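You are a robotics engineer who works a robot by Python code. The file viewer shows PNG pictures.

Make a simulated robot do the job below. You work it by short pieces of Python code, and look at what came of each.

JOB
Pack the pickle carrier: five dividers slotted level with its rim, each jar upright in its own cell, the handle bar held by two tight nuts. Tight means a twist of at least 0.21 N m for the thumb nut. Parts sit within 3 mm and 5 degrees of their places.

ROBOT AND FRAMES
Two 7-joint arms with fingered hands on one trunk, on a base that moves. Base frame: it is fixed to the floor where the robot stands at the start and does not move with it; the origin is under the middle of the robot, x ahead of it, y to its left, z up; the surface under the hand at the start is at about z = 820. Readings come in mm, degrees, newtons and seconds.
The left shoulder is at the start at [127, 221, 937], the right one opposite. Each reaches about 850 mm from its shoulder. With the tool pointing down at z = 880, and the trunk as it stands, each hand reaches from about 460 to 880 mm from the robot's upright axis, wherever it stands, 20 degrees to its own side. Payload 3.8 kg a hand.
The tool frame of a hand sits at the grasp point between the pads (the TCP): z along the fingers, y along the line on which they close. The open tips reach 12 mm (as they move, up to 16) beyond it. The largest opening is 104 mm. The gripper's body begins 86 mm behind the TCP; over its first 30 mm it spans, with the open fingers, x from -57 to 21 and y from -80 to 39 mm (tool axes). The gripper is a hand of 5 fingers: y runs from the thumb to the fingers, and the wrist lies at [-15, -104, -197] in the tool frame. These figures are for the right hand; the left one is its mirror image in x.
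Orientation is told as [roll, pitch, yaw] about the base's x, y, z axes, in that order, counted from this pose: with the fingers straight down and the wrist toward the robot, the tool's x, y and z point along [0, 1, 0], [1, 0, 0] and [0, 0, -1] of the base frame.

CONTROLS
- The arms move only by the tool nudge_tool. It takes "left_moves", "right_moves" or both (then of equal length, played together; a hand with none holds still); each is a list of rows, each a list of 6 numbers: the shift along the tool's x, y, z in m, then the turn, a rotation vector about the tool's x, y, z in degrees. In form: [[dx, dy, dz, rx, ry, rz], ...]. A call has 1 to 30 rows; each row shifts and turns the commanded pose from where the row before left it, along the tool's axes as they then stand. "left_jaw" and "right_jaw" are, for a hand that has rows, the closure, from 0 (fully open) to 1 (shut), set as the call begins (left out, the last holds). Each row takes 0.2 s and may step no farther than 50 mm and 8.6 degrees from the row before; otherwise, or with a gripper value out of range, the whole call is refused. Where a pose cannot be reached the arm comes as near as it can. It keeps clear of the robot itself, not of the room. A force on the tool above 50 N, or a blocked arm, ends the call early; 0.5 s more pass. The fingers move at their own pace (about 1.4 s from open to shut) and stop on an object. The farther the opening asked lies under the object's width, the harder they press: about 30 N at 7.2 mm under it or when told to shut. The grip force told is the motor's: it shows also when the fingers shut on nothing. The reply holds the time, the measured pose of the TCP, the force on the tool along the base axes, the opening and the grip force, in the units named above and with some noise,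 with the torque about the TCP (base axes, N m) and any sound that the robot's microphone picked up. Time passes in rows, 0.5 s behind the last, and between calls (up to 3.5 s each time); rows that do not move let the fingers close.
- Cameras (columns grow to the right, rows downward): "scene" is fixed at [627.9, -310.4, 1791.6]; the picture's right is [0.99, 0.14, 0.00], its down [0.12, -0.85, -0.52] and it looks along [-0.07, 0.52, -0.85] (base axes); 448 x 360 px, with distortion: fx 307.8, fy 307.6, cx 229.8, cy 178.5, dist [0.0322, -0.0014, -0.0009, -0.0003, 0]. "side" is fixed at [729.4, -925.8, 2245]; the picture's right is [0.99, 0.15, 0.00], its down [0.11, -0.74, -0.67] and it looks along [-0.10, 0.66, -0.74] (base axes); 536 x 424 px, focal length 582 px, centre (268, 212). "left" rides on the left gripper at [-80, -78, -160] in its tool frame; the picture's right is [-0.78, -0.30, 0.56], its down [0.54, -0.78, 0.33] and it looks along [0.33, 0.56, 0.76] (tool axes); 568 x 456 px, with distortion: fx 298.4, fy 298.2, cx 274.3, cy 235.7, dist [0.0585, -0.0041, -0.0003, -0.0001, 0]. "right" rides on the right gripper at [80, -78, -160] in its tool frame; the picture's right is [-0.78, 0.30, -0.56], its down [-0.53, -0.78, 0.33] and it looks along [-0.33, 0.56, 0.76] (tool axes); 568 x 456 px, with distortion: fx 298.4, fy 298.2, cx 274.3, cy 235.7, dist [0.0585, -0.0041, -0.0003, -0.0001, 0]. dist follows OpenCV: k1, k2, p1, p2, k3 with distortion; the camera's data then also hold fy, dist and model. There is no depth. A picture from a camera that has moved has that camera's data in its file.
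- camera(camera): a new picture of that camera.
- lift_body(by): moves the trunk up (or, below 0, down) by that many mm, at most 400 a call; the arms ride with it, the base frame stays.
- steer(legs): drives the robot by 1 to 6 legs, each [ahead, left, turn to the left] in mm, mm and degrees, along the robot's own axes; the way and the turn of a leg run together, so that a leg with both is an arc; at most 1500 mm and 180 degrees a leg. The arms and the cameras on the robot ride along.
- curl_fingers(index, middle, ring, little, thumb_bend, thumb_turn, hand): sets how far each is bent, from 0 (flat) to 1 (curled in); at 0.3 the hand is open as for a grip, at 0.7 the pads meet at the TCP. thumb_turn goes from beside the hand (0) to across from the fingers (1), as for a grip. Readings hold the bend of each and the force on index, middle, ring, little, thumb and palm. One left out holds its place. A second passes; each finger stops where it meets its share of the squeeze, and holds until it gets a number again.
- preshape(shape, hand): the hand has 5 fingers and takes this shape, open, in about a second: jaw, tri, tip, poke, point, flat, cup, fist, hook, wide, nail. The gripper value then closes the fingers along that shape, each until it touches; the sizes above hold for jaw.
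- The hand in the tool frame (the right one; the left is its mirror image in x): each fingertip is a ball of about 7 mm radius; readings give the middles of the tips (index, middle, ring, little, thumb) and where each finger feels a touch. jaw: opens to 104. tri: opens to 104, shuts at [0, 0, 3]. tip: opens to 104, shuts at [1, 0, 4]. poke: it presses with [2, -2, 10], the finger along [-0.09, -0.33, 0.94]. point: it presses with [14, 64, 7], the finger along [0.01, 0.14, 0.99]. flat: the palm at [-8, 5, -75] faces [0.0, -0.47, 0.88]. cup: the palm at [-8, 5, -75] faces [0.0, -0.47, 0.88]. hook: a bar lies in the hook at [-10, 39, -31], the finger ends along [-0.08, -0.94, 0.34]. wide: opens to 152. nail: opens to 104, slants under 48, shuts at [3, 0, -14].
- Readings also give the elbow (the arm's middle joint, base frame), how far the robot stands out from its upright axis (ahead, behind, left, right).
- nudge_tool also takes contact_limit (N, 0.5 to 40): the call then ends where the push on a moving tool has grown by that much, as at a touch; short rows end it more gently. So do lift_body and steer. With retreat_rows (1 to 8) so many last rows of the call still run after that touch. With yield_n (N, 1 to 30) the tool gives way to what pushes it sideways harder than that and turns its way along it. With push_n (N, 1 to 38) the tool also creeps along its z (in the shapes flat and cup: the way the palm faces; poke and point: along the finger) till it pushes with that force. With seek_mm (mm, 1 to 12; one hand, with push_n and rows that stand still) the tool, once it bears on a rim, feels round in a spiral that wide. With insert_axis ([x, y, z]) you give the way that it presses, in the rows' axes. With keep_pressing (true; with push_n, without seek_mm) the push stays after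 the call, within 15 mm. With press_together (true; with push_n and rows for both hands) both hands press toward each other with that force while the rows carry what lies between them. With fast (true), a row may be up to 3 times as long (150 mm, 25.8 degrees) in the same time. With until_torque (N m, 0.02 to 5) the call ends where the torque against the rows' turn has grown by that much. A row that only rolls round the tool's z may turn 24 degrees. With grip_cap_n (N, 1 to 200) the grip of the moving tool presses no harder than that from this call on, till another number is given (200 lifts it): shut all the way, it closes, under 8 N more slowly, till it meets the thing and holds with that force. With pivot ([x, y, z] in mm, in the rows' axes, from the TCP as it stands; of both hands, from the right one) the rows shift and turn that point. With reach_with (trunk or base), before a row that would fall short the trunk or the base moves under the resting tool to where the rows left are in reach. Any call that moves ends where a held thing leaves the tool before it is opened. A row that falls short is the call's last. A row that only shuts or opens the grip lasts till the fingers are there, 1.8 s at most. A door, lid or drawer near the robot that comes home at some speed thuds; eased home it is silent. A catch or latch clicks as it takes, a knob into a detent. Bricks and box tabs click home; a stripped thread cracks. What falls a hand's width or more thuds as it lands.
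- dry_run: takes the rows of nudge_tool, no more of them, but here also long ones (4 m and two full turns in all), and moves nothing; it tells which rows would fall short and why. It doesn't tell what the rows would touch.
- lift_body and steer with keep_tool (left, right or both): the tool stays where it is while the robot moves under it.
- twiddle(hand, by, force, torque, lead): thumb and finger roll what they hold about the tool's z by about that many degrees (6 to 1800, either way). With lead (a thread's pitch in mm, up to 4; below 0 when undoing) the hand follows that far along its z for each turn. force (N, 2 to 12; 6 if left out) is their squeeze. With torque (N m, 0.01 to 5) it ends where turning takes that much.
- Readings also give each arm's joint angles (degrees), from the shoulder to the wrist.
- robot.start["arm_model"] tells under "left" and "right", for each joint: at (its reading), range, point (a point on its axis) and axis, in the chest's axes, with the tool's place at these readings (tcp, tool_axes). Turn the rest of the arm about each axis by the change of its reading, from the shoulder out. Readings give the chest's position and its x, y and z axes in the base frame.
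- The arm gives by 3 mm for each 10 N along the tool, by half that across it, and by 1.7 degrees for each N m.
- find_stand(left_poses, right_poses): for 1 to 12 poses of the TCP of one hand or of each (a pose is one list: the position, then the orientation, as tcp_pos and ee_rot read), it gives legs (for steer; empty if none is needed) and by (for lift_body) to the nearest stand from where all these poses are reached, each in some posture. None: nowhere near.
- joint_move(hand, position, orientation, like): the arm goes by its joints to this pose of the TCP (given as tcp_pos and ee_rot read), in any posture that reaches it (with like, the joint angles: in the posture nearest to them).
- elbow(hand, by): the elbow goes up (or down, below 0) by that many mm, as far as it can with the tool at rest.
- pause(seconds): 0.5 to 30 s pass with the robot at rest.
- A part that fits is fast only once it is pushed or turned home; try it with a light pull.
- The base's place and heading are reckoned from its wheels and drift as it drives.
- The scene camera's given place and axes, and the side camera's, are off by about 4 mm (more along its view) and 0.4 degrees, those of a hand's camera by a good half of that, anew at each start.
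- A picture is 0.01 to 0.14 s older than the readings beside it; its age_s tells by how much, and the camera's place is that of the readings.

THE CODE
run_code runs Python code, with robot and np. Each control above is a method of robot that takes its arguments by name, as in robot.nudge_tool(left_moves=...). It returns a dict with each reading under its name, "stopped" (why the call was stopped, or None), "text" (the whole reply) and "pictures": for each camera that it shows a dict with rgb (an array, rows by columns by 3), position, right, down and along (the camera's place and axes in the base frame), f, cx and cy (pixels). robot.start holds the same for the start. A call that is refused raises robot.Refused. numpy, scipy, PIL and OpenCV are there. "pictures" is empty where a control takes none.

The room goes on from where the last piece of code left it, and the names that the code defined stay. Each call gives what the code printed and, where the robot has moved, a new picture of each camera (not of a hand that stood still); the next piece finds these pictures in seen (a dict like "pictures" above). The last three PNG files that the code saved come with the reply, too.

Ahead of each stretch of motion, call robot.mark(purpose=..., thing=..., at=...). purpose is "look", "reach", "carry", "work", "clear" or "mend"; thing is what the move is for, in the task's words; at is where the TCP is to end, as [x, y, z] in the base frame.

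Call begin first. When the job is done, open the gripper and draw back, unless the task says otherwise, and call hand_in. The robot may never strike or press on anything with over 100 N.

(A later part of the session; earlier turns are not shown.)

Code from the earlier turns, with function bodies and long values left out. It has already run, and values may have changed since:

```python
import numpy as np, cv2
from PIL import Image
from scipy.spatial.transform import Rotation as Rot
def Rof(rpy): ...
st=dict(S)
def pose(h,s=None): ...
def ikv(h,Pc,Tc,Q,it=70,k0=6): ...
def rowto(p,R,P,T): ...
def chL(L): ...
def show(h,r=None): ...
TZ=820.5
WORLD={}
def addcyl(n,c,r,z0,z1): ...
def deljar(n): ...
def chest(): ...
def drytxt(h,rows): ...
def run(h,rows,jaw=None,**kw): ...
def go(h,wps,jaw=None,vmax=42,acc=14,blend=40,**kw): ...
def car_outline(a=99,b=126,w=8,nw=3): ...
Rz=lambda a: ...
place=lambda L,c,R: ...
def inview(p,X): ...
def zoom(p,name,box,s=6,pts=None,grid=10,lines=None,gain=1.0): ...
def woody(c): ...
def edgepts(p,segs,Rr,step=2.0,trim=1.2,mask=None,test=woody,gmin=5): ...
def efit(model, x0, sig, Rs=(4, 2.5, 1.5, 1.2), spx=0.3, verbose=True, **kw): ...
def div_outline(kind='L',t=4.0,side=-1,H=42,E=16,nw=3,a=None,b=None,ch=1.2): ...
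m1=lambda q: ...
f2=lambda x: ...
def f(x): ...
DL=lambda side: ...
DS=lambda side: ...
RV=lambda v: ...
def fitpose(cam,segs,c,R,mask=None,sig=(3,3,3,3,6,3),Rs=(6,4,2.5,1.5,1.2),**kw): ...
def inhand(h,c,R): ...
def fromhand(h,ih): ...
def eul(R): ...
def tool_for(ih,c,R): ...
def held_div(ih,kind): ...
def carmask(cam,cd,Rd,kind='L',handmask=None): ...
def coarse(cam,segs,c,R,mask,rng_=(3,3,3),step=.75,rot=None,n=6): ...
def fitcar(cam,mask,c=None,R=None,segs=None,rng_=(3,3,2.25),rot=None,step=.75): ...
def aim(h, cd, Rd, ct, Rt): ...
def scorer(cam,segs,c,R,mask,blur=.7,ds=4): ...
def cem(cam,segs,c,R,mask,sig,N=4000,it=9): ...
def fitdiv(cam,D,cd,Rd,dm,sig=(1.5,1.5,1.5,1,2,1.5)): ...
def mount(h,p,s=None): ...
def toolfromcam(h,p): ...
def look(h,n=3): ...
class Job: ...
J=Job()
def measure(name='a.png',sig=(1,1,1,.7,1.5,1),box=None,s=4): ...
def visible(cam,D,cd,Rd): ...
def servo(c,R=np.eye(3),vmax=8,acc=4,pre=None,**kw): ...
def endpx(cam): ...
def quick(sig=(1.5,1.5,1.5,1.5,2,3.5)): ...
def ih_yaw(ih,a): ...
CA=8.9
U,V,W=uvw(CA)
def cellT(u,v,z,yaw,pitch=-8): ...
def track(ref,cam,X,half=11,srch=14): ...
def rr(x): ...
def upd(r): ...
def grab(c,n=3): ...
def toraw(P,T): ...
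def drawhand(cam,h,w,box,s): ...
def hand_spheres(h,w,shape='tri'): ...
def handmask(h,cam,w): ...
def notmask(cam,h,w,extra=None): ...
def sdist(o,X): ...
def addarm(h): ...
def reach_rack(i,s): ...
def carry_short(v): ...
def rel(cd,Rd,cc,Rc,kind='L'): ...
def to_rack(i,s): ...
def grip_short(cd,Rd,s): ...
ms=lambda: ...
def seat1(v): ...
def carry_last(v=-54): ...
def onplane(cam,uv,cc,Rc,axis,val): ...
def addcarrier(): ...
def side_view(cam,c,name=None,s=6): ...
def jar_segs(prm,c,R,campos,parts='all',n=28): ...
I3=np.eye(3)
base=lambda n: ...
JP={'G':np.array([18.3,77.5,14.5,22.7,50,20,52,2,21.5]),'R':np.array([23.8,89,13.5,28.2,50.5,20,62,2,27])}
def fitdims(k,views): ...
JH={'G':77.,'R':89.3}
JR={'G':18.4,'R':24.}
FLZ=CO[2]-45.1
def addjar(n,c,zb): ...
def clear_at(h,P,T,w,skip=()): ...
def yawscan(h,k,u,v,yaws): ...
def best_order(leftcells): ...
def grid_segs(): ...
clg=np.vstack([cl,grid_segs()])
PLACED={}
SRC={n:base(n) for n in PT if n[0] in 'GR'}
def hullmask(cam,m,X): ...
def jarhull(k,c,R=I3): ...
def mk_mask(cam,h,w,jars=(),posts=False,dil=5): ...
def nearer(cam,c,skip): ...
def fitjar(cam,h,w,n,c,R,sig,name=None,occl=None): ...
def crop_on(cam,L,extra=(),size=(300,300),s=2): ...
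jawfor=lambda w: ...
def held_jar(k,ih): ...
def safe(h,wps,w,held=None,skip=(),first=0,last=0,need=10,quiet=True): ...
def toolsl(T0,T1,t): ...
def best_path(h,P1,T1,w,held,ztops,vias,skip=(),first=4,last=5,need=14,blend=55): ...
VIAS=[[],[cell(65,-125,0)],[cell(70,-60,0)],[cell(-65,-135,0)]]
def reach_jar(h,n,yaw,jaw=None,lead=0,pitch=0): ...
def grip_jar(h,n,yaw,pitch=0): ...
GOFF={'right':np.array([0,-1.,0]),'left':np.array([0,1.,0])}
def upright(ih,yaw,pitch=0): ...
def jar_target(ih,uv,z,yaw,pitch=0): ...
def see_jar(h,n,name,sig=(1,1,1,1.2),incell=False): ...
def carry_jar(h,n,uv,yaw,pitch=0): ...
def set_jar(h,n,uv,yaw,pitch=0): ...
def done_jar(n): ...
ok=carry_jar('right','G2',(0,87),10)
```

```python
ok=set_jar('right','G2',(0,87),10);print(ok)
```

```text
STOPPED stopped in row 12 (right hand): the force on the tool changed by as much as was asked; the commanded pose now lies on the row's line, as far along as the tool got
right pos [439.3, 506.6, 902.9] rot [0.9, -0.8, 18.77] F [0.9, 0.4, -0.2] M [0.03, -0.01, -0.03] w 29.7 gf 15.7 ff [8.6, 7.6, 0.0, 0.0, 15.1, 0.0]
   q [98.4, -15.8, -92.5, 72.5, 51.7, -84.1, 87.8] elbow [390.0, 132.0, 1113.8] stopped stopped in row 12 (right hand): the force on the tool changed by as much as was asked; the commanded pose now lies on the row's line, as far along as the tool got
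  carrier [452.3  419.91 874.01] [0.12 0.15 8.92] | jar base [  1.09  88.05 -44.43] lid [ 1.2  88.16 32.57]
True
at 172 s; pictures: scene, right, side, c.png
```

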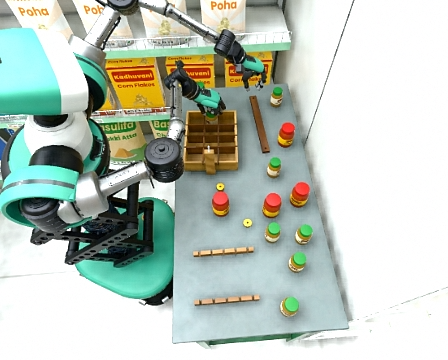

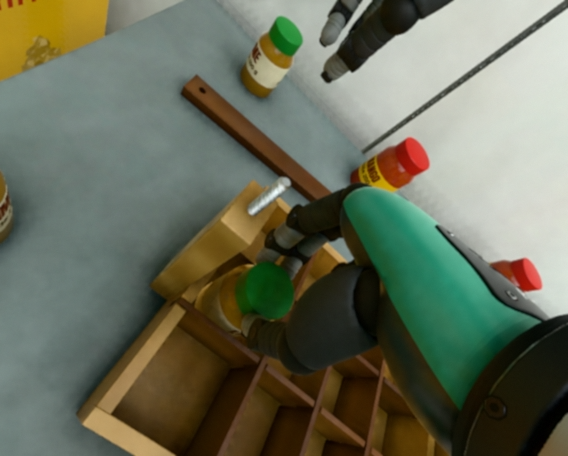

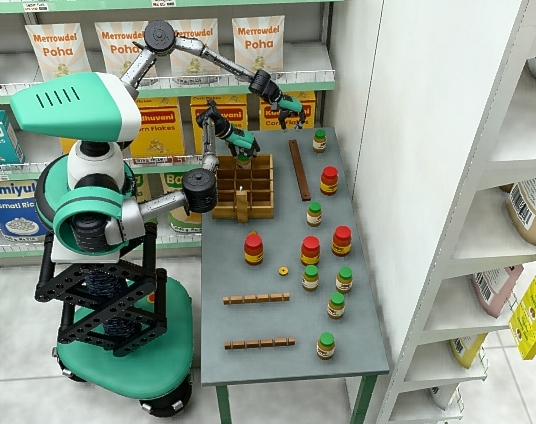

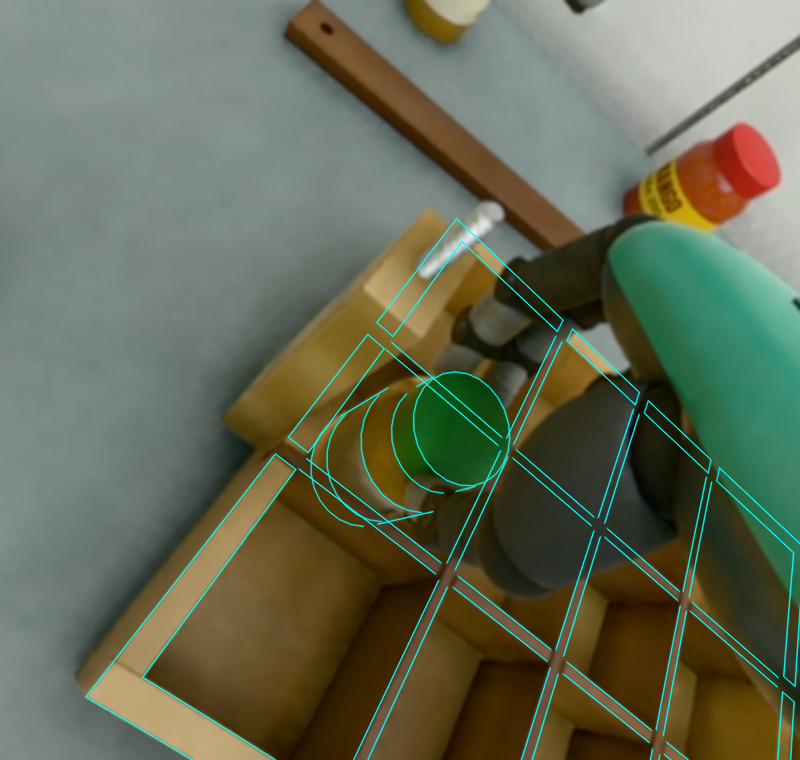

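```python
def grip_jar(h,n,yaw,pitch=0):
    k=n[0];cam=look(h);c,R,L=fitjar(cam,h,st[h+'_grip_width'],n,SRC[n],I3,(2,2,1.5,.1));print('  jar at',c,'vs',SRC[n]);im1=crop_on(cam,L)
    if np.linalg.norm(c-SRC[n])>7: Image.fromarray(im1).save('a.png');print('  CHECK');return False
    Tq=Rof([0,pitch,yaw]);G=c+[0,0,JH[k]-3.5]+Tq@GOFF[h]
    go(h,[(G,Tq)],jaw=jawfor(2*JR[k]+16),vmax=14,acc=5)
    run(h,[[0]*6],jaw=1.0,grip_cap_n=16 if k=='G' else 20);upd(robot.curl_fingers(ring=1.0,hand=h));show(h)
    cam=look(h);c2,R2,L=fitjar(cam,h,2*JR[k],n,c,I3,(1.5,1.5,1,1.5));J.ih=inhand(h,c2,R2)
    print('  held: moved',c2-c,'tilt',eul(R2)[:2],'in hand',J.ih[0]);Image.fromarray(np.hstack([im1,crop_on(cam,L)])).save('a.png')
    return -10<st[h+'_grip_width']-2*JR[k]<1 and st[h+'_grip_force']>8 and np.abs(eul(R2)[:2]).max()<5
GOFF['right']=np.array([0,-.3,0])
def release(h,n):
    done_jar(n);robot.mark(purpose='clear',thing='jar',at=(pose(h)[0]+[0,0,60]).round().tolist())
    run(h,[[0]*6],jaw=jawfor(2*JR[n[0]]+7));look(h,1)
    if st[h+'_grip_force']>2: print('still gripping');return False
    return True
def cycle(h,prev,n,pyaw,uv,yaw,pitch=0):
    if prev and not release(h,prev): return False
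    return reach_jar(h,n,pyaw,pitch=pitch) and grip_jar(h,n,pyaw,pitch) and carry_jar(h,n,uv,yaw,pitch) and set_jar(h,n,uv,yaw,pitch)
ok=cycle('right','G2','R1',55,(-60,87),80);print(ok)
```

```text
R1 grip clearance (np.float64(74.79999999999995), 'table')
  path z 990 n 15 clear 22.5 stud-1
right pos [531.7, 145.0, 939.6] rot [-0.2, 0.3, 55.27] F [0.4, 0.1, 0.1] M [-0.03, 0.03, -0.02] w 44.1 gf 0.1 ff [0.0, 0.1, 0.1, 0.1, 0.1, 0.0]
   q [93.4, 65.7, -80.4, 124.1, 77.5, -59.9, 20.7] elbow [364.5, -252.7, 1111.8] stopped None
  jar at [533.42 143.05 817.06] vs [532.68 143.19 820.5 ]
right pos [533.3, 143.6, 905.9] rot [0.2, -0.1, 55.27] F [-0.4, -0.4, -0.4] M [-0.02, 0.0, -0.01] w 41.2 gf 19.0 ff [9.9, 8.7, 0.0, 0.0, 19.4, 0.0]
   q [89.3, 66.5, -82.2, 124.2, 73.3, -55.6, 21.0] elbow [357.6, -253.6, 1099.6] stopped None
  held: moved [-1.94 -0.97  1.37] tilt [0.22 0.35] in hand [ 0.69 -0.3  86.37]
  path z 1026 n 16 clear 13.0 post-1
right pos [382.1, 497.5, 968.6] rot [-0.2, 0.1, 88.77] F [-0.2, -0.4, -1.9] M [0.02, 0.02, 0.0] w 41.2 gf 19.0 ff [10.1, 8.5, 0.1, 0.1, 18.9, 0.1]
   q [101.6, -1.9, -84.1, 84.3, 82.3, -60.0, 14.3] elbow [427.6, 67.1, 1130.8] stopped None
  slip [ 0.44 -0.04 -0.12]
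  carrier [453.75 421.58 872.41] [ 0.05 -0.    8.93] | jar base [-59.36  86.43   9.01] lid [-59.31  86.87  98.31]
STOPPED stopped in row 12 (right hand): the force on the tool changed by as much as was asked; the commanded pose now lies on the row's line, as far along as the tool got
right pos [382.3, 498.6, 915.2] rot [-0.2, -0.3, 88.77] F [0.1, 0.3, -1.9] M [-0.04, 0.02, -0.01] w 40.8 gf 19.6 ff [10.1, 9.0, 0.0, 0.1, 19.4, 0.0]
   q [96.4, -1.3, -87.9, 84.9, 77.1, -55.5, 15.1] elbow [429.6, 65.4, 1102.3] stopped stopped in row 12 (right hand): the force on the tool changed by as much as was asked; the commanded pose now lies on the row's line, as far along as the tool got
  carrier [452.29 420.87 874.66] [-0.71  0.32  8.74] | jar base [-58.84  88.11 -44.42] lid [-59.17  86.66  44.87]
True
at 188 s; pictures: scene, right, side, a.png, b.png, c.png
```

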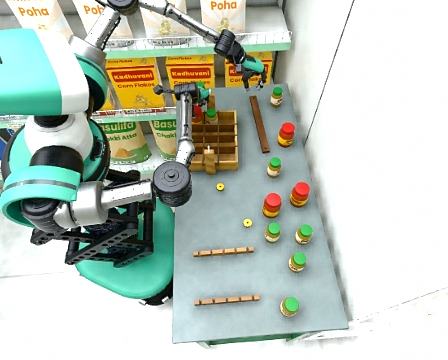

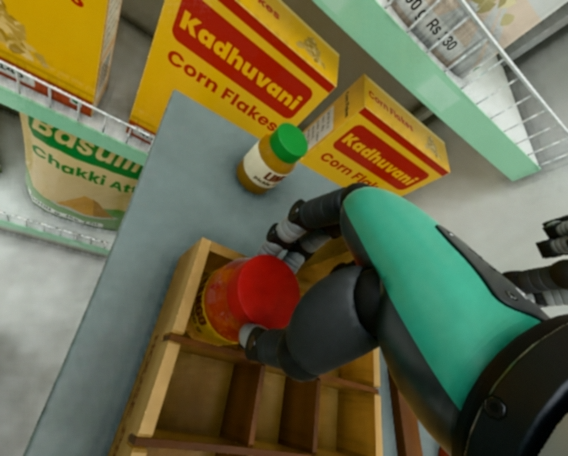

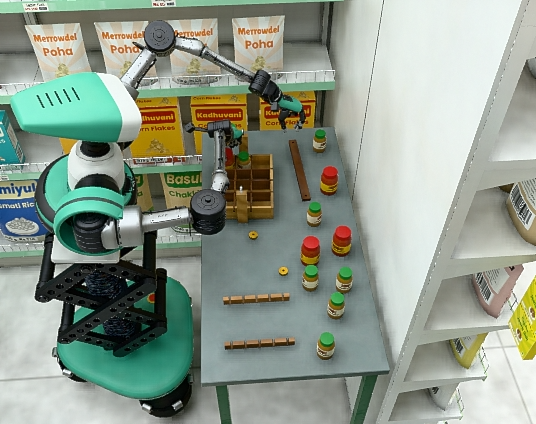

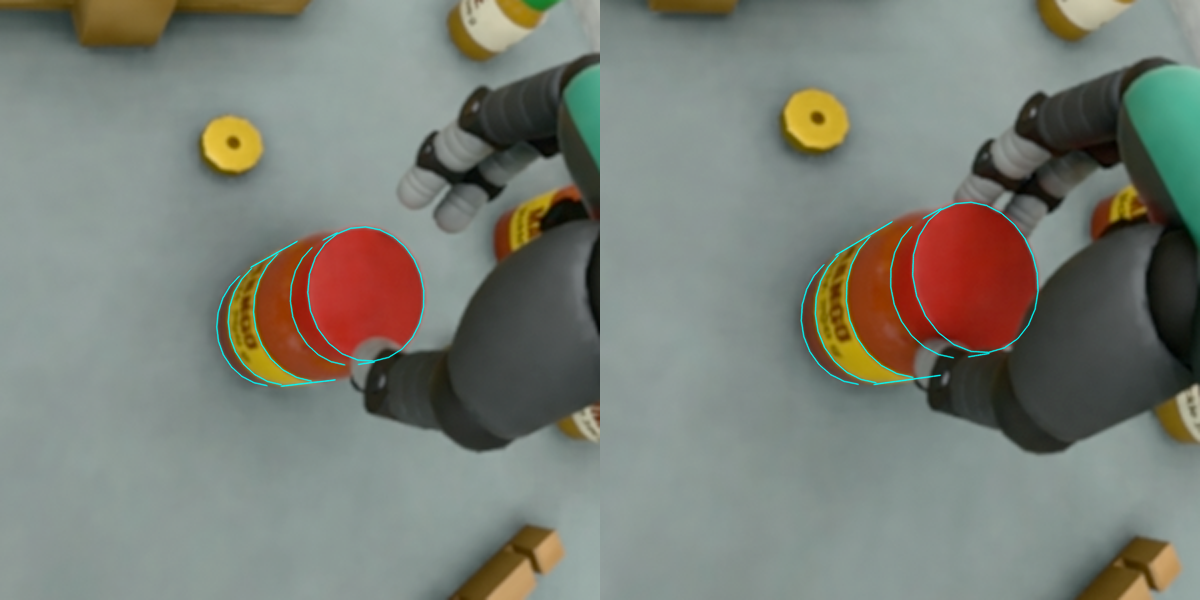

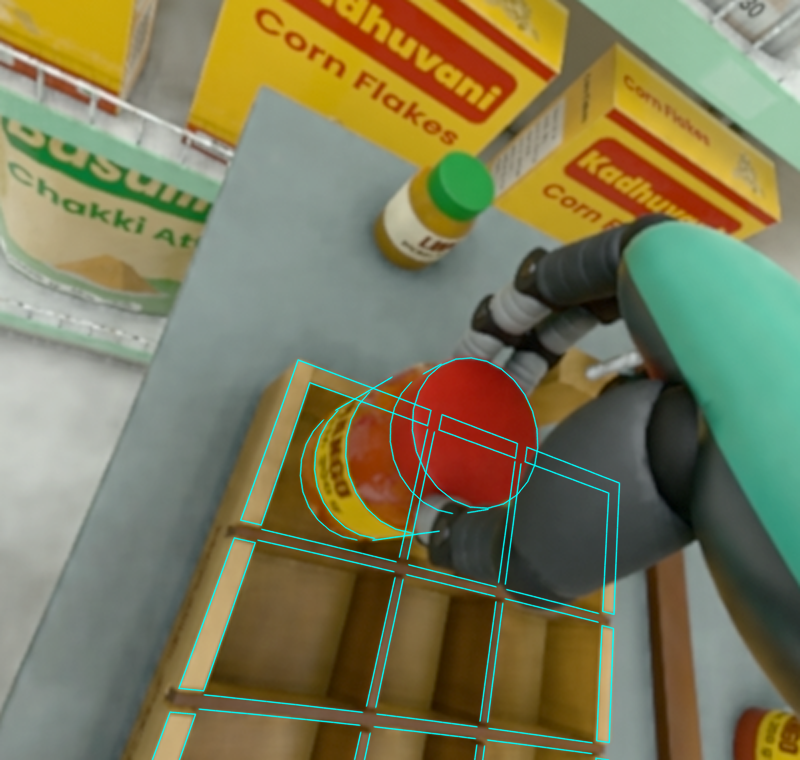

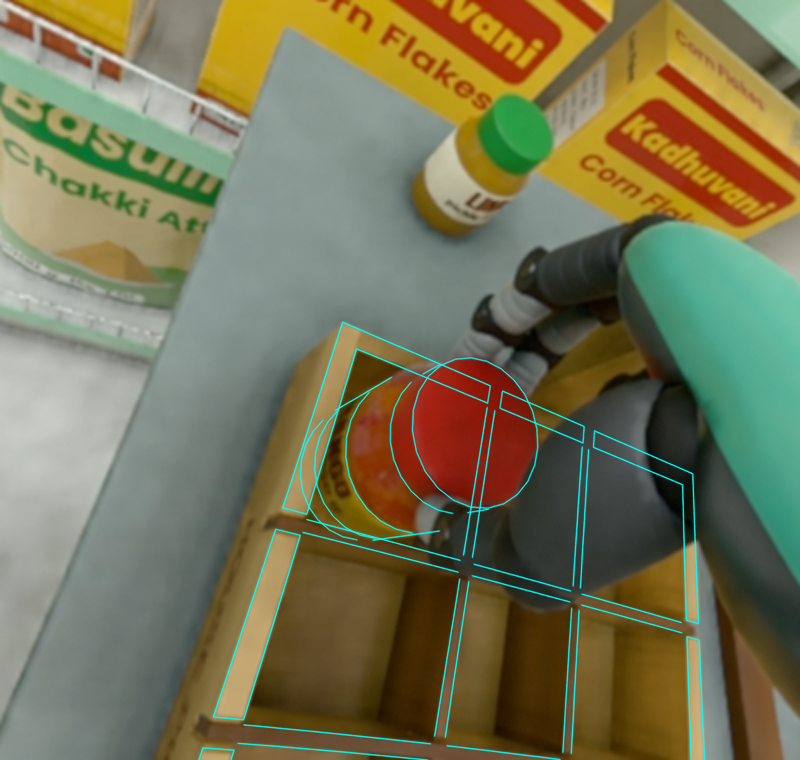

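```python
import inspect
print(SRC); print(PLACED); print(JH,JR,JP,GOFF)
print(list(WORLD.keys()))
show('right'); show('left')
p=grab('scene'); zoom(p,'a.png',(0,0,448,360),2)
p=grab('side'); zoom(p,'b.png',(0,0,536,424),2)
p=grab('right'); zoom(p,'c.png',(0,0,568,456),2)
```

```text
{'G1': array([700.44, 317.15, 820.5 ]), 'G3': array([711.65,  69.08, 820.5 ]), 'G4': array([809.92,  76.23, 820.5 ]), 'G5': array([791.82, -14.64, 820.5 ]), 'G6': array([ 773.19, -143.98,  820.5 ]), 'G7': array([687.53, 671.07, 820.5 ]), 'G8': array([366.61, 661.19, 820.5 ]), 'R2': array([702.87, 160.89, 820.5 ]), 'R3': array([793.52, 214.97, 820.5 ]), 'R4': array([737.41, 468.94, 820.5 ])}
{'G2': array([439.59, 507.14, 829.1 ])}
{'G': 77.0, 'R': 89.3} {'G': 18.4, 'R': 24.0} {'G': array([18.42, 76.9 , 14.22, 22.96, 49.39, 19.03, 52.  ,  2.9 , 23.12]), 'R': array([24.  , 89.37, 14.45, 28.32, 49.73, 19.47, 62.  ,  2.33, 27.94])} {'right': array([ 0. , -0.3,  0. ]), 'left': array([0., 1., 0.])}
['wu1', 'wv1', 'post1', 'stud1', 'wu-1', 'wv-1', 'post-1', 'stud-1', 'G1', 'G1l', 'G3', 'G3l', 'G4', 'G4l', 'G5', 'G5l', 'G6', 'G6l', 'G7', 'G7l', 'G8', 'G8l', 'R2', 'R2l', 'R3', 'R3l', 'R4', 'R4l', 'table', 'wall', 'shelf', 'bar', 'D+', 'other', 'D-', 'X+', 'X0', 'X-', 'G2', 'G2l']
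right pos [381.33, 498.34, 915.73] rot [-0.252, -0.274, 88.766] F [0.1, 0.3, -1.9] M [-0.04, 0.02, -0.01] w 40.8 gf 19.6 ff [10.1, 9.0, 0.0, 0.1, 19.4, 0.0]
   q [96.4, -1.3, -87.9, 84.9, 77.1, -55.5, 15.1] elbow [429.6, 65.4, 1102.3] stopped stopped in row 12 (right hand): the force on the tool changed by as much as was asked; the commanded pose now lies on the row's line, as far along as the tool got
left pos [590.6, 599.9, 964.6] rot [-0.2, -0.2, 25.37] F [0.8, -0.2, 0.5] M [0.02, 0.02, -0.02] w 22.4 gf 0.0 ff [0.1, 0.0, 0.0, 0.1, 0.1, 0.0]
   q [-33.9, 143.3, 27.3, 88.7, 98.0, -38.2, 53.6] elbow [176.7, 587.4, 1275.3] stopped stopped in row 12 (right hand): the force on the tool changed by as much as was asked; the commanded pose now lies on the row's line, as far along as the tool got
at 188 s; pictures: a.png, b.png, c.png
```

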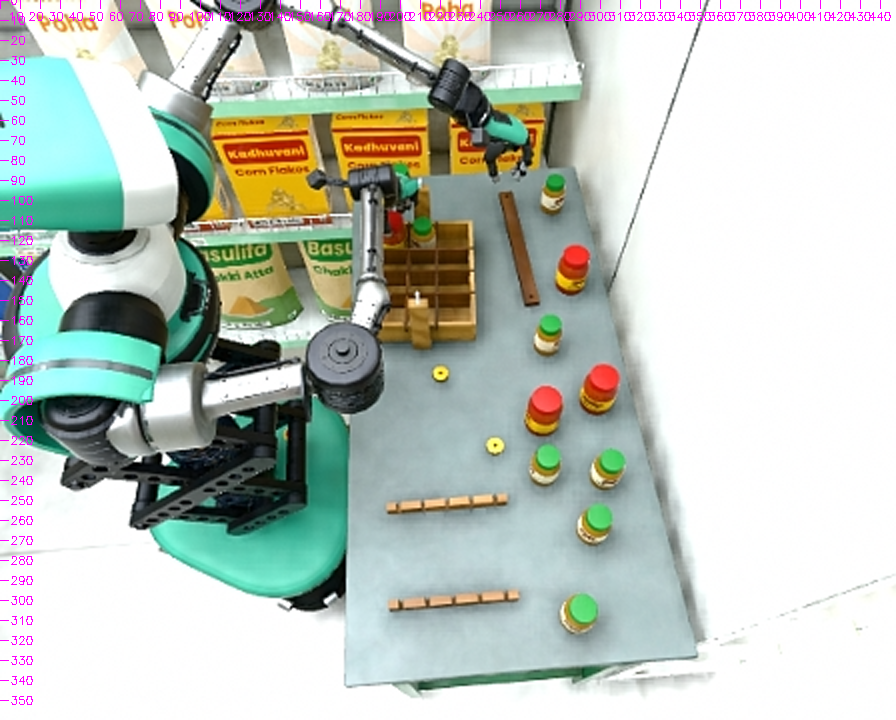

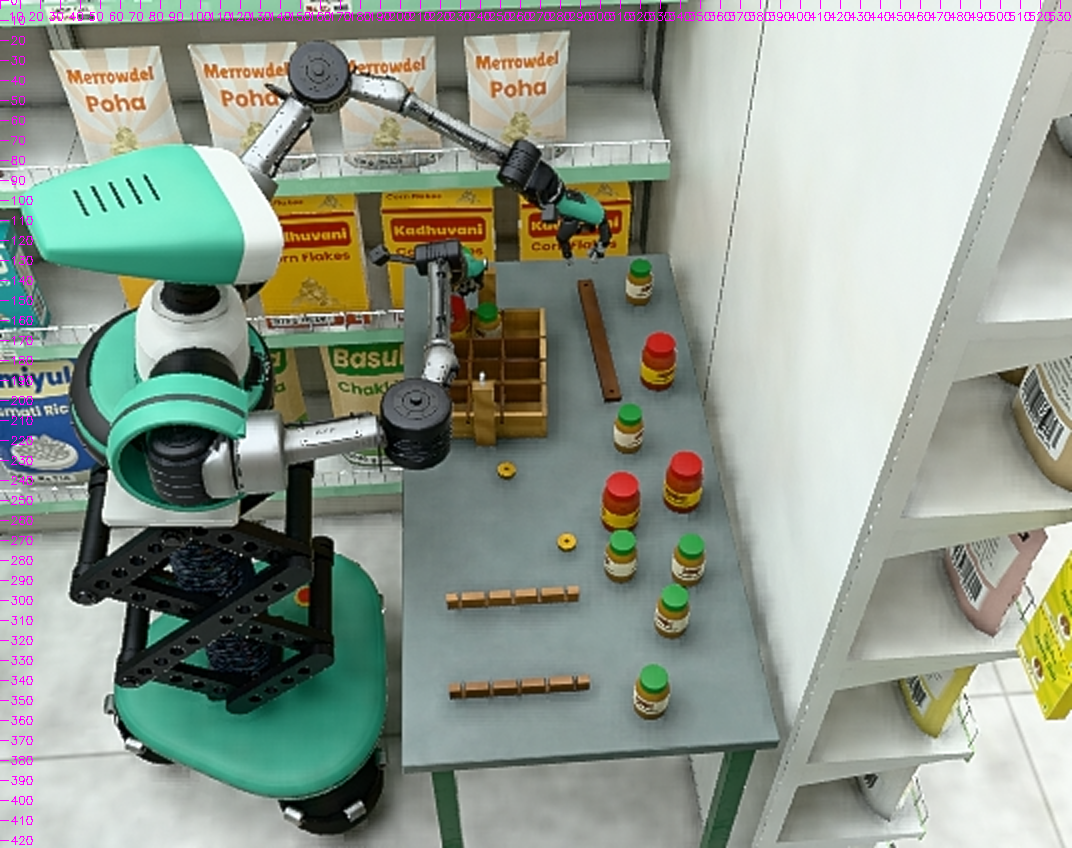

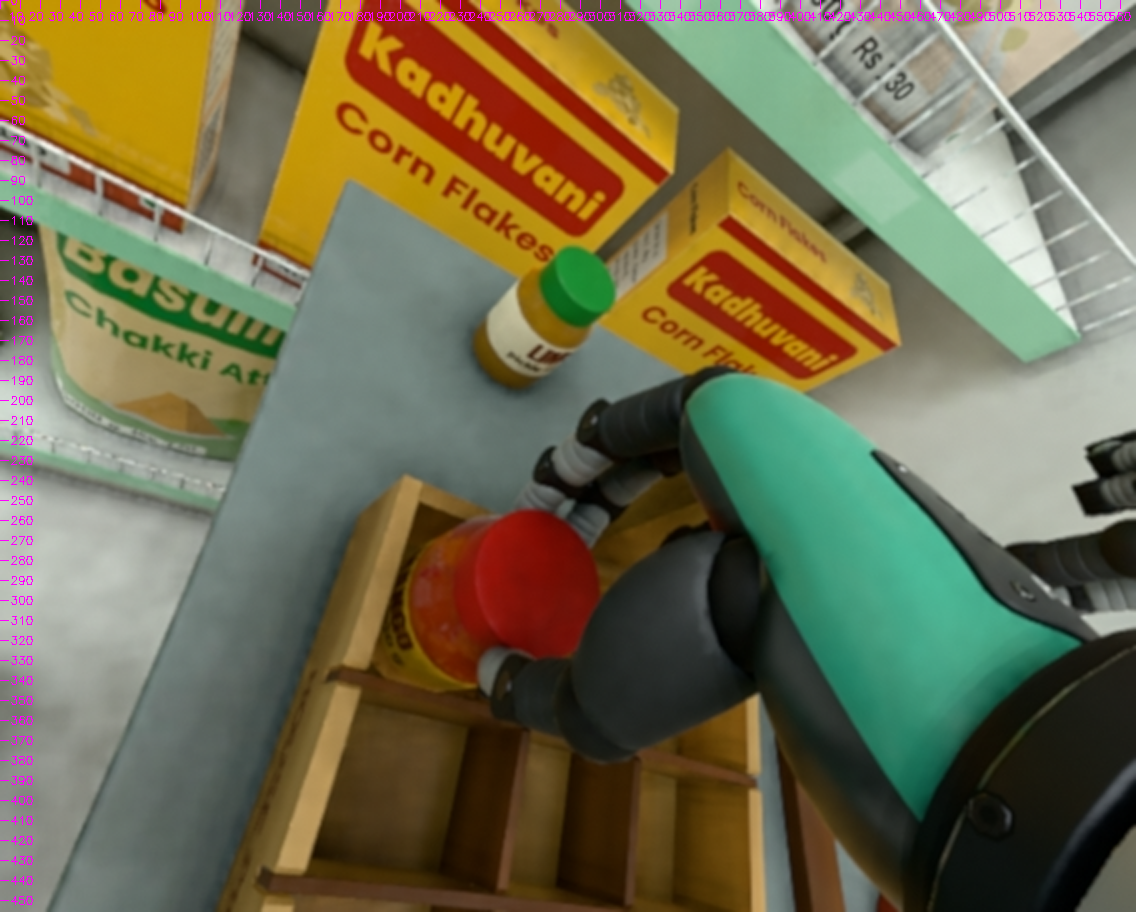

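```python
def pickscan(h,n,yaws,pitch=0):
    k=n[0];G=SRC[n]+[0,0,JH[k]-3.5];out=[]
    ch=chest();q0=np.array(st[h+'_joint angles'],float)
    for y in yaws:
        T=Rof([0,pitch,y]);d=clear_at(h,G,T,2*JR[k]+20,skip=(n,n+'l','table'))
        Q,e,m,pts=ikv(h,(ch[1].T@(G-ch[0]))[None],(ch[1].T@T)[None],q0[None],it=60)
        out.append(f'{y}:{d[0]:.0f}{d[1]}/m{m[0]:.0f}e{e[0]:.0f}')
    print(n,' '.join(out))
for n in ['G1','G3','G4','G5','G6','R2','R3']: pickscan('right',n,(-30,-15,0,15,30,45,60))
```

```text
G1 -30:54R3l/m18e0 -15:58R3l/m27e0 0:65R3l/m33e0 15:61R3l/m38e0 30:62R3l/m41e0 45:68R3l/m42e0 60:76R3l/m41e0
G3 -30:34G4l/m29e0 -15:29G4l/m37e0 0:28G4l/m46e0 15:27G4l/m49e0 30:29G4l/m52e0 45:31R2/m58e0 60:22R2/m58e0
G4 -30:31G5l/m38e0 -15:34G5l/m45e0 0:33G3l/m53e0 15:34G3l/m59e0 30:39G3l/m55e0 45:37G5l/m45e0 60:30G5l/m27e0
G5 -30:52G3l/m39e0 -15:58G3l/m47e0 0:57G4/m55e0 15:48G4/m61e0 30:38G4l/m62e0 45:29G4l/m54e0 60:23G4l/m40e0
G6 -30:92G5/m45e0 -15:102G5/m53e0 0:94G5/m60e0 15:85G5/m63e0 30:74G5/m61e0 45:66G5/m50e0 60:61G5/m32e0
R2 -30:41G3l/m27e0 -15:40G3l/m33e0 0:30R3l/m41e0 15:25R3l/m49e0 30:25R3l/m55e0 45:25R3l/m59e0 60:29R3l/m58e0
R3 -30:39wall/m23e0 -15:34wall/m34e0 0:29wall/m40e0 15:25wall/m44e0 30:24wall/m45e0 45:28wall/m40e0 60:30wall/m21e0
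at 188 s; pictures: none, as the robot has not moved
```

```python
ok=cycle('right','R1','G3',25,(-60,27),20);print(ok)
```

```text
G3 grip clearance (np.float64(27.581547510599336), 'G4l')
  path z 990 n 18 clear 17.9 stud-1
right pos [715.8, 71.8, 928.7] rot [0.2, -0.2, 25.47] F [-1.1, 0.3, -0.1] M [-0.01, 0.01, 0.03] w 56.3 gf 0.1 ff [0.0, 0.0, 0.0, 0.1, 0.1, 0.0]
   q [96.8, 57.1, -85.1, 92.1, 71.6, -58.8, 28.8] elbow [392.2, -219.7, 1113.6] stopped None
  jar at [711.73  69.26 819.34] vs [711.65  69.08 820.5 ]
right pos [710.9, 68.0, 893.4] rot [0.1, -0.1, 24.97] F [-0.6, 0.6, 0.3] M [0.04, -0.04, 0.02] w 30.1 gf 15.9 ff [8.5, 7.3, 0.0, 0.0, 15.5, 0.1]
   q [93.2, 57.9, -86.0, 93.0, 68.4, -55.3, 31.0] elbow [391.5, -224.2, 1100.2] stopped None
  held: moved [-0.65 -1.8  -0.11] tilt [0.09 0.08] in hand [-0.04 -0.72 73.18]
  path z 1014 n 18 clear 15.6 post-1
right pos [389.8, 440.3, 956.7] rot [-0.2, 0.1, 28.77] F [-0.2, 0.0, -1.4] M [-0.02, 0.01, 0.0] w 30.0 gf 15.4 ff [8.1, 7.5, 0.0, 0.1, 15.1, 0.0]
   q [106.4, -2.3, -89.3, 98.9, 59.6, -88.2, 88.2] elbow [425.5, 69.1, 1153.7] stopped None
  slip [-0.52 -0.45 -0.  ]
  carrier [452.36 420.46 873.14] [0.58 0.09 9.01] | jar base [-59.46  26.75   8.48] lid [-58.78  28.9   85.45]
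STOPPED stopped in row 13 (right hand): the force on the tool changed by as much as was asked; the commanded pose now lies on the row's line, as far along as the tool got
right pos [388.4, 440.1, 902.8] rot [0.1, -0.7, 28.87] F [0.3, -1.0, -0.5] M [0.04, 0.04, 0.01] w 29.8 gf 16.2 ff [8.3, 7.7, 0.0, 0.0, 15.5, 0.0]
   q [99.4, -2.2, -93.0, 100.2, 51.1, -86.7, 90.8] elbow [430.0, 69.9, 1115.1] stopped stopped in row 13 (right hand): the force on the tool changed by as much as was asked; the commanded pose now lies on the row's line, as far along as the tool got
  carrier [452.84 420.61 872.43] [0.44 0.12 9.1 ] | jar base [-60.26  27.85 -44.09] lid [-60.51  28.88  32.9 ]
True
at 205 s; pictures: scene, right, side, a.png, b.png, c.png
```

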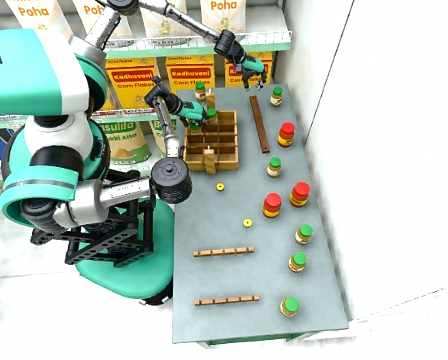

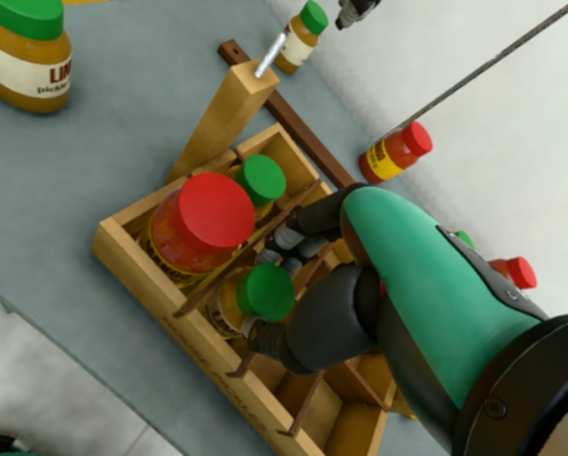

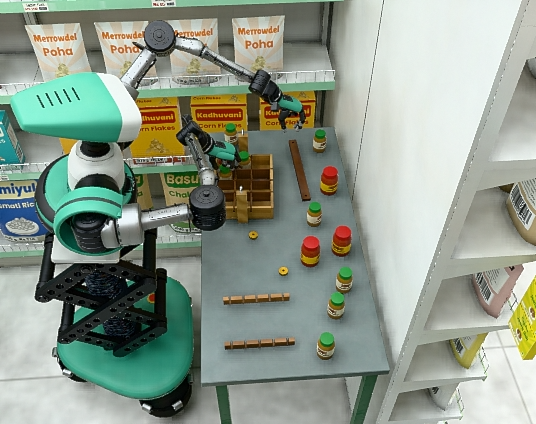

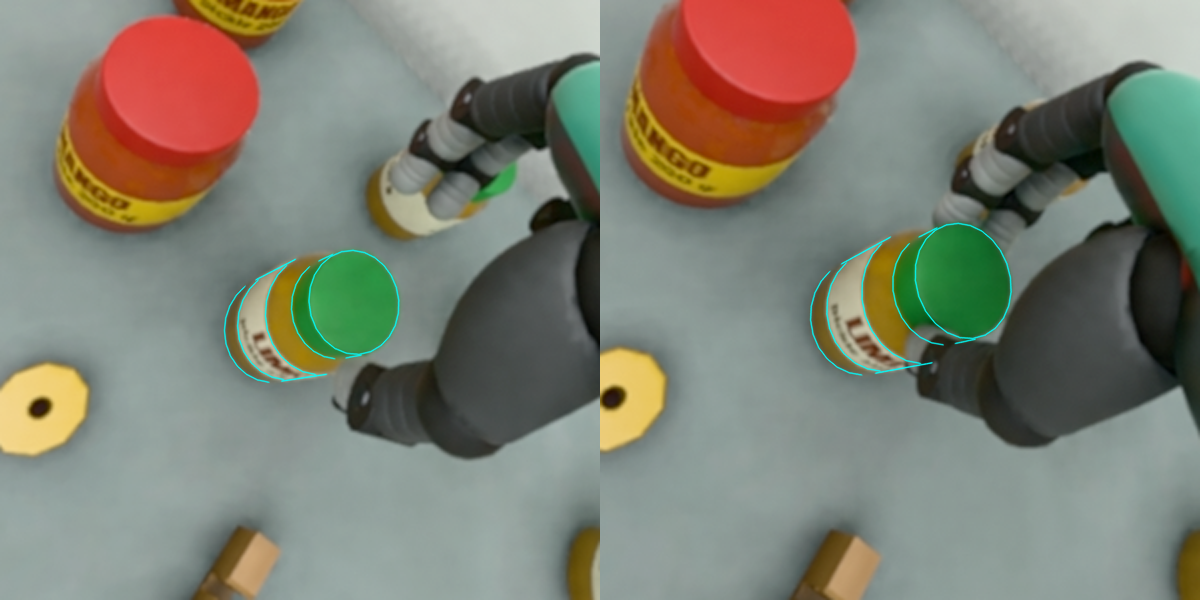

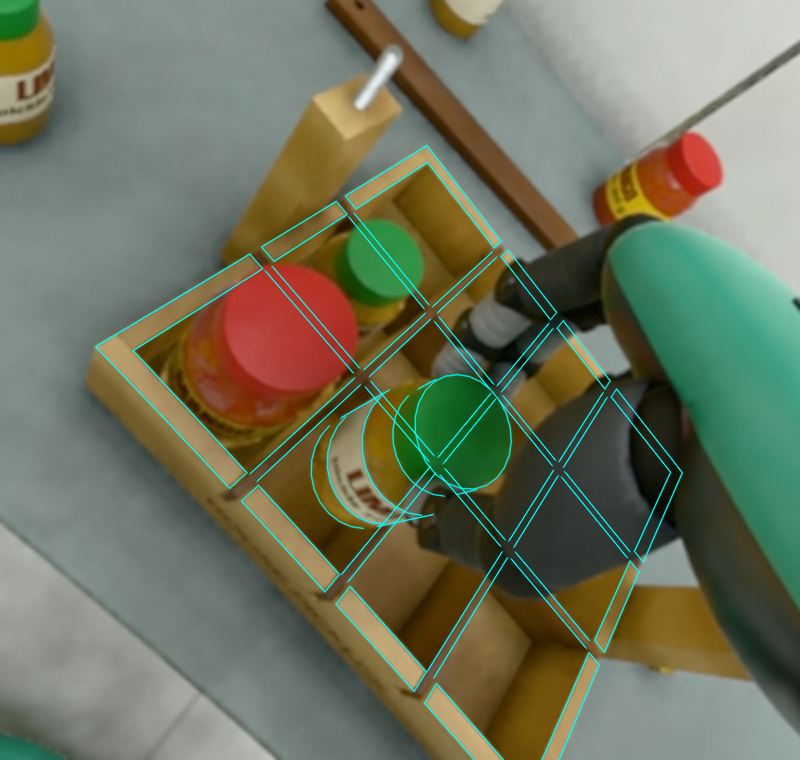

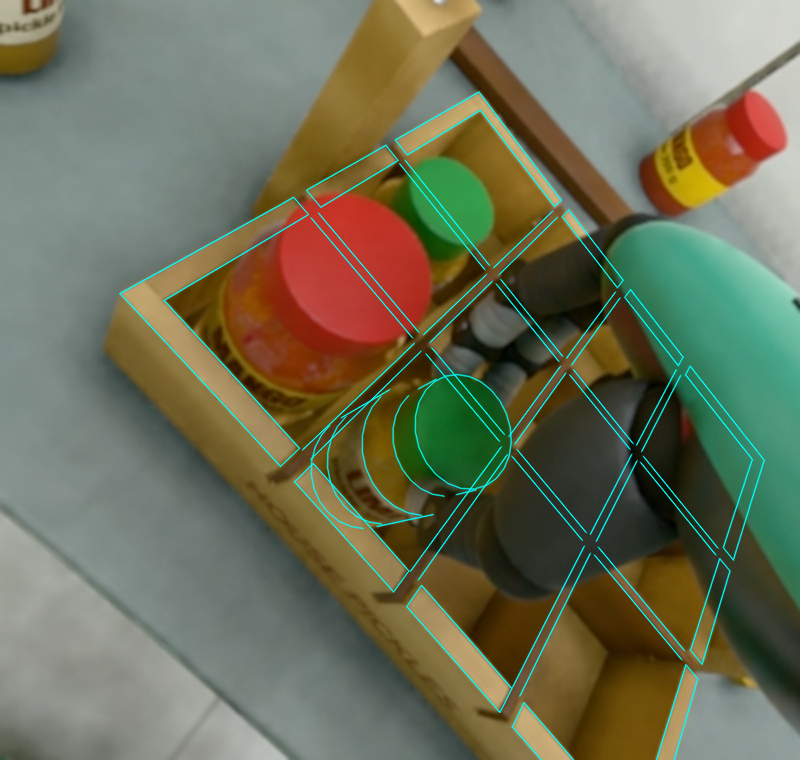

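```python
ok=cycle('right','G3','G5',15,(-60,-27),22);print(ok)
```

```text
G5 grip clearance (np.float64(47.74450512634555), 'G4')
  path z 965 n 19 clear 17.2 G3l
right pos [789.9, -14.2, 923.9] rot [0.4, 0.1, 15.17] F [-1.1, -0.6, -0.1] M [0.0, -0.03, 0.0] w 43.2 gf 0.1 ff [0.0, 0.0, 0.1, 0.1, 0.2, 0.1]
   q [94.8, 54.1, -81.9, 71.5, 74.3, -57.6, 20.3] elbow [403.6, -210.3, 1105.1] stopped None
  jar at [792.94 -15.74 819.07] vs [791.82 -14.64 820.5 ]
right pos [792.7, -16.1, 894.2] rot [0.3, -0.5, 15.17] F [-0.7, -0.1, -0.2] M [0.03, -0.01, -0.02] w 30.4 gf 14.7 ff [7.0, 7.5, 0.0, 0.0, 14.9, 0.1]
   q [91.6, 54.0, -82.2, 71.1, 72.8, -53.8, 20.9] elbow [400.0, -208.0, 1095.0] stopped None
  held: moved [-0.86  1.89 -0.43] tilt [ 0.37 -0.12] in hand [ 0.26 -0.6  74.43]
  path z 1014 n 21 clear 16.5 G3l
right pos [397.4, 384.8, 953.5] rot [0.1, 0.1, 30.97] F [1.4, 0.6, -1.1] M [0.0, 0.01, -0.03] w 30.1 gf 13.9 ff [6.8, 7.5, 0.1, 0.0, 14.1, 0.0]
   q [105.7, 9.3, -89.2, 111.7, 59.2, -87.4, 87.6] elbow [442.9, 10.2, 1153.3] stopped None
  slip [ 1.35 -0.65 -1.65]
  carrier [451.82 420.62 872.22] [ 0.18 -0.03  8.84] | jar base [-60.76 -26.8    7.75] lid [-60.   -26.84  84.74]
STOPPED stopped in row 12 (right hand): the force on the tool changed by as much as was asked; the commanded pose now lies on the row's line, as far along as the tool got
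right pos [399.7, 383.2, 904.1] rot [-0.6, -0.3, 30.97] F [-0.7, 0.7, -1.3] M [0.03, 0.03, 0.01] w 30.1 gf 15.4 ff [7.1, 7.6, 0.0, 0.1, 14.6, 0.0]
   q [101.4, 8.9, -94.4, 111.9, 52.6, -85.1, 90.0] elbow [445.9, 15.4, 1130.0] stopped stopped in row 12 (right hand): the force on the tool changed by as much as was asked; the commanded pose now lies on the row's line, as far along as the tool got
  carrier [452.57 420.88 873.3 ] [ 0.43 -0.12  8.87] | jar base [-59.15 -28.5  -42.27] lid [-58.98 -27.66  34.73]
False
at 223 s; pictures: scene, right, side, a.png, b.png, c.png
```

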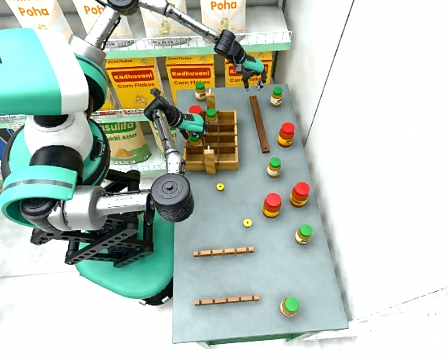

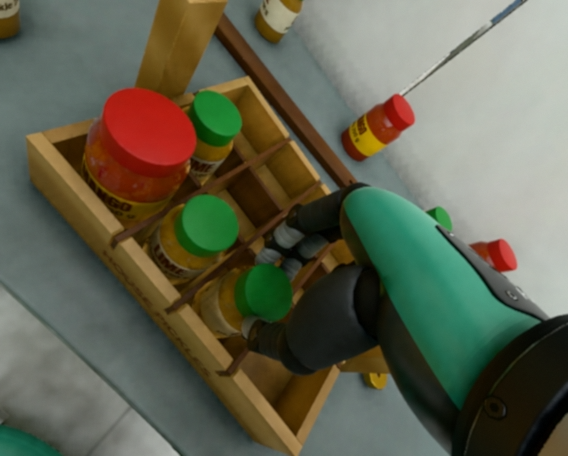

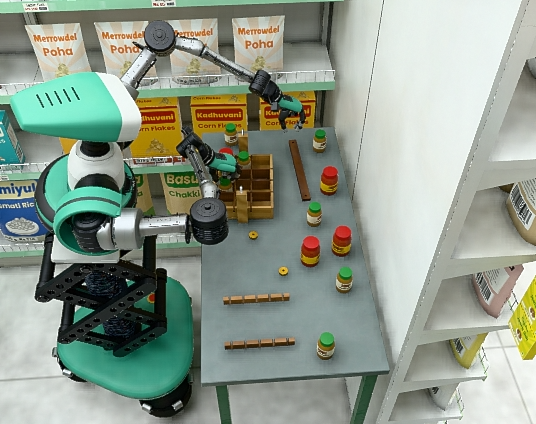

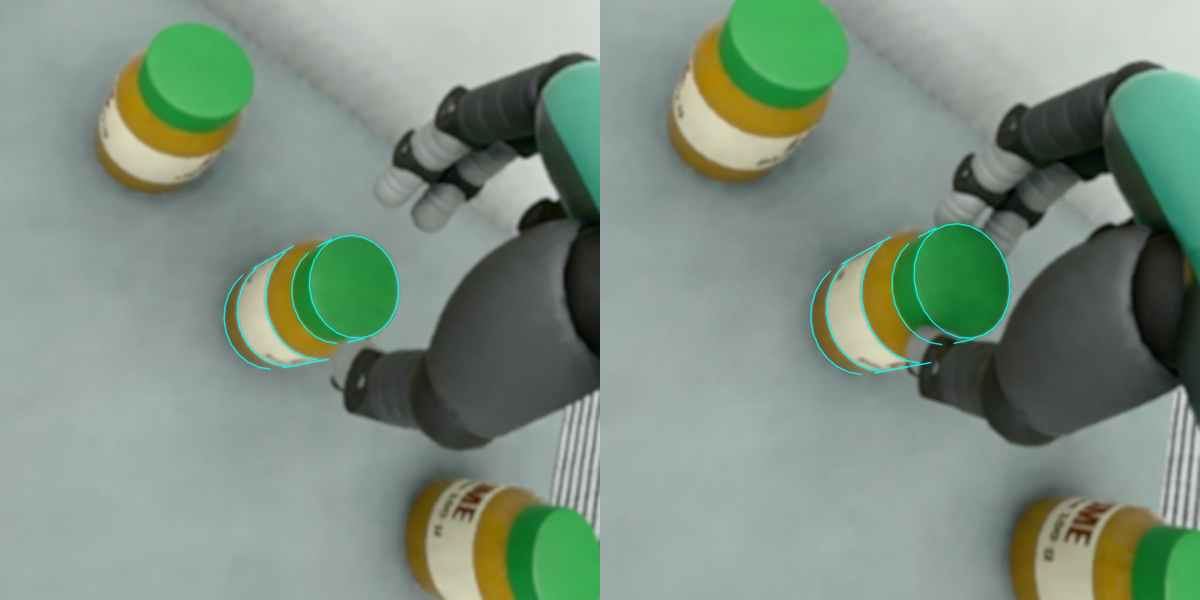

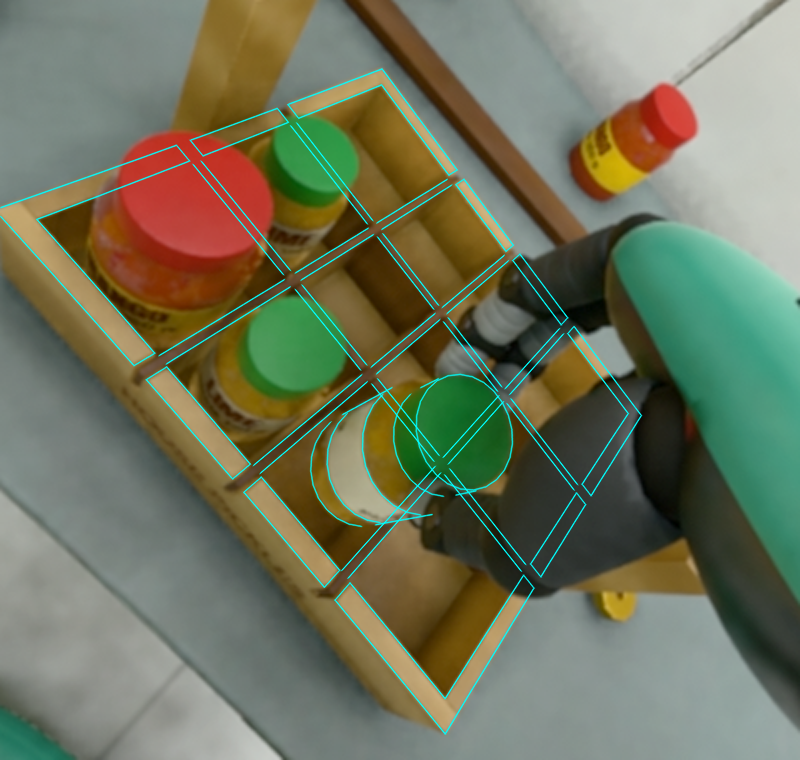

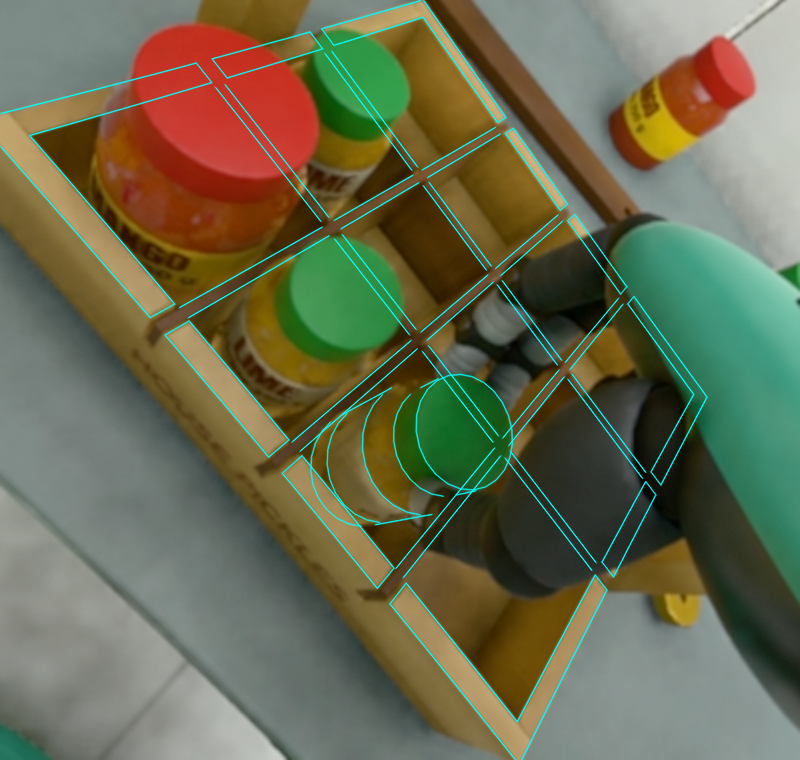

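```python
def settle(h,n,uv,dz):
    p,T=pose(h);d=J.Rc@np.array([uv[0]-J.c[0],uv[1]-J.c[1],0])*.7+[0,0,dz]
    run(h,[[float(x) for x in rowto(p,T,p+d,T)]]);show(h);see_jar(h,n,'c.png',incell=True)
settle('right','G5',(-60,-27),-2.0)
if np.linalg.norm(J.c[:2]-[-60,-27])<2.2 and J.c[2]<-43:
    ok=cycle('right','G5','G6',25,(0,-27),40);print(ok)
```

```text
right pos [399.3, 384.0, 903.0] rot [-0.5, -0.4, 30.87] F [1.1, -0.9, 3.7] M [-0.02, -0.01, -0.02] w 30.0 gf 14.9 ff [7.2, 8.2, 0.1, 0.1, 15.1, 0.1]
   q [101.3, 8.7, -94.5, 111.7, 52.4, -85.1, 90.1] elbow [441.6, 15.8, 1126.4] stopped None
  carrier [452.55 420.93 873.86] [ 0.44 -0.16  8.97] | jar base [-59.4  -27.37 -42.62] lid [-59.41 -26.58  34.37]
at 223 s; pictures: scene, side, c.png
```

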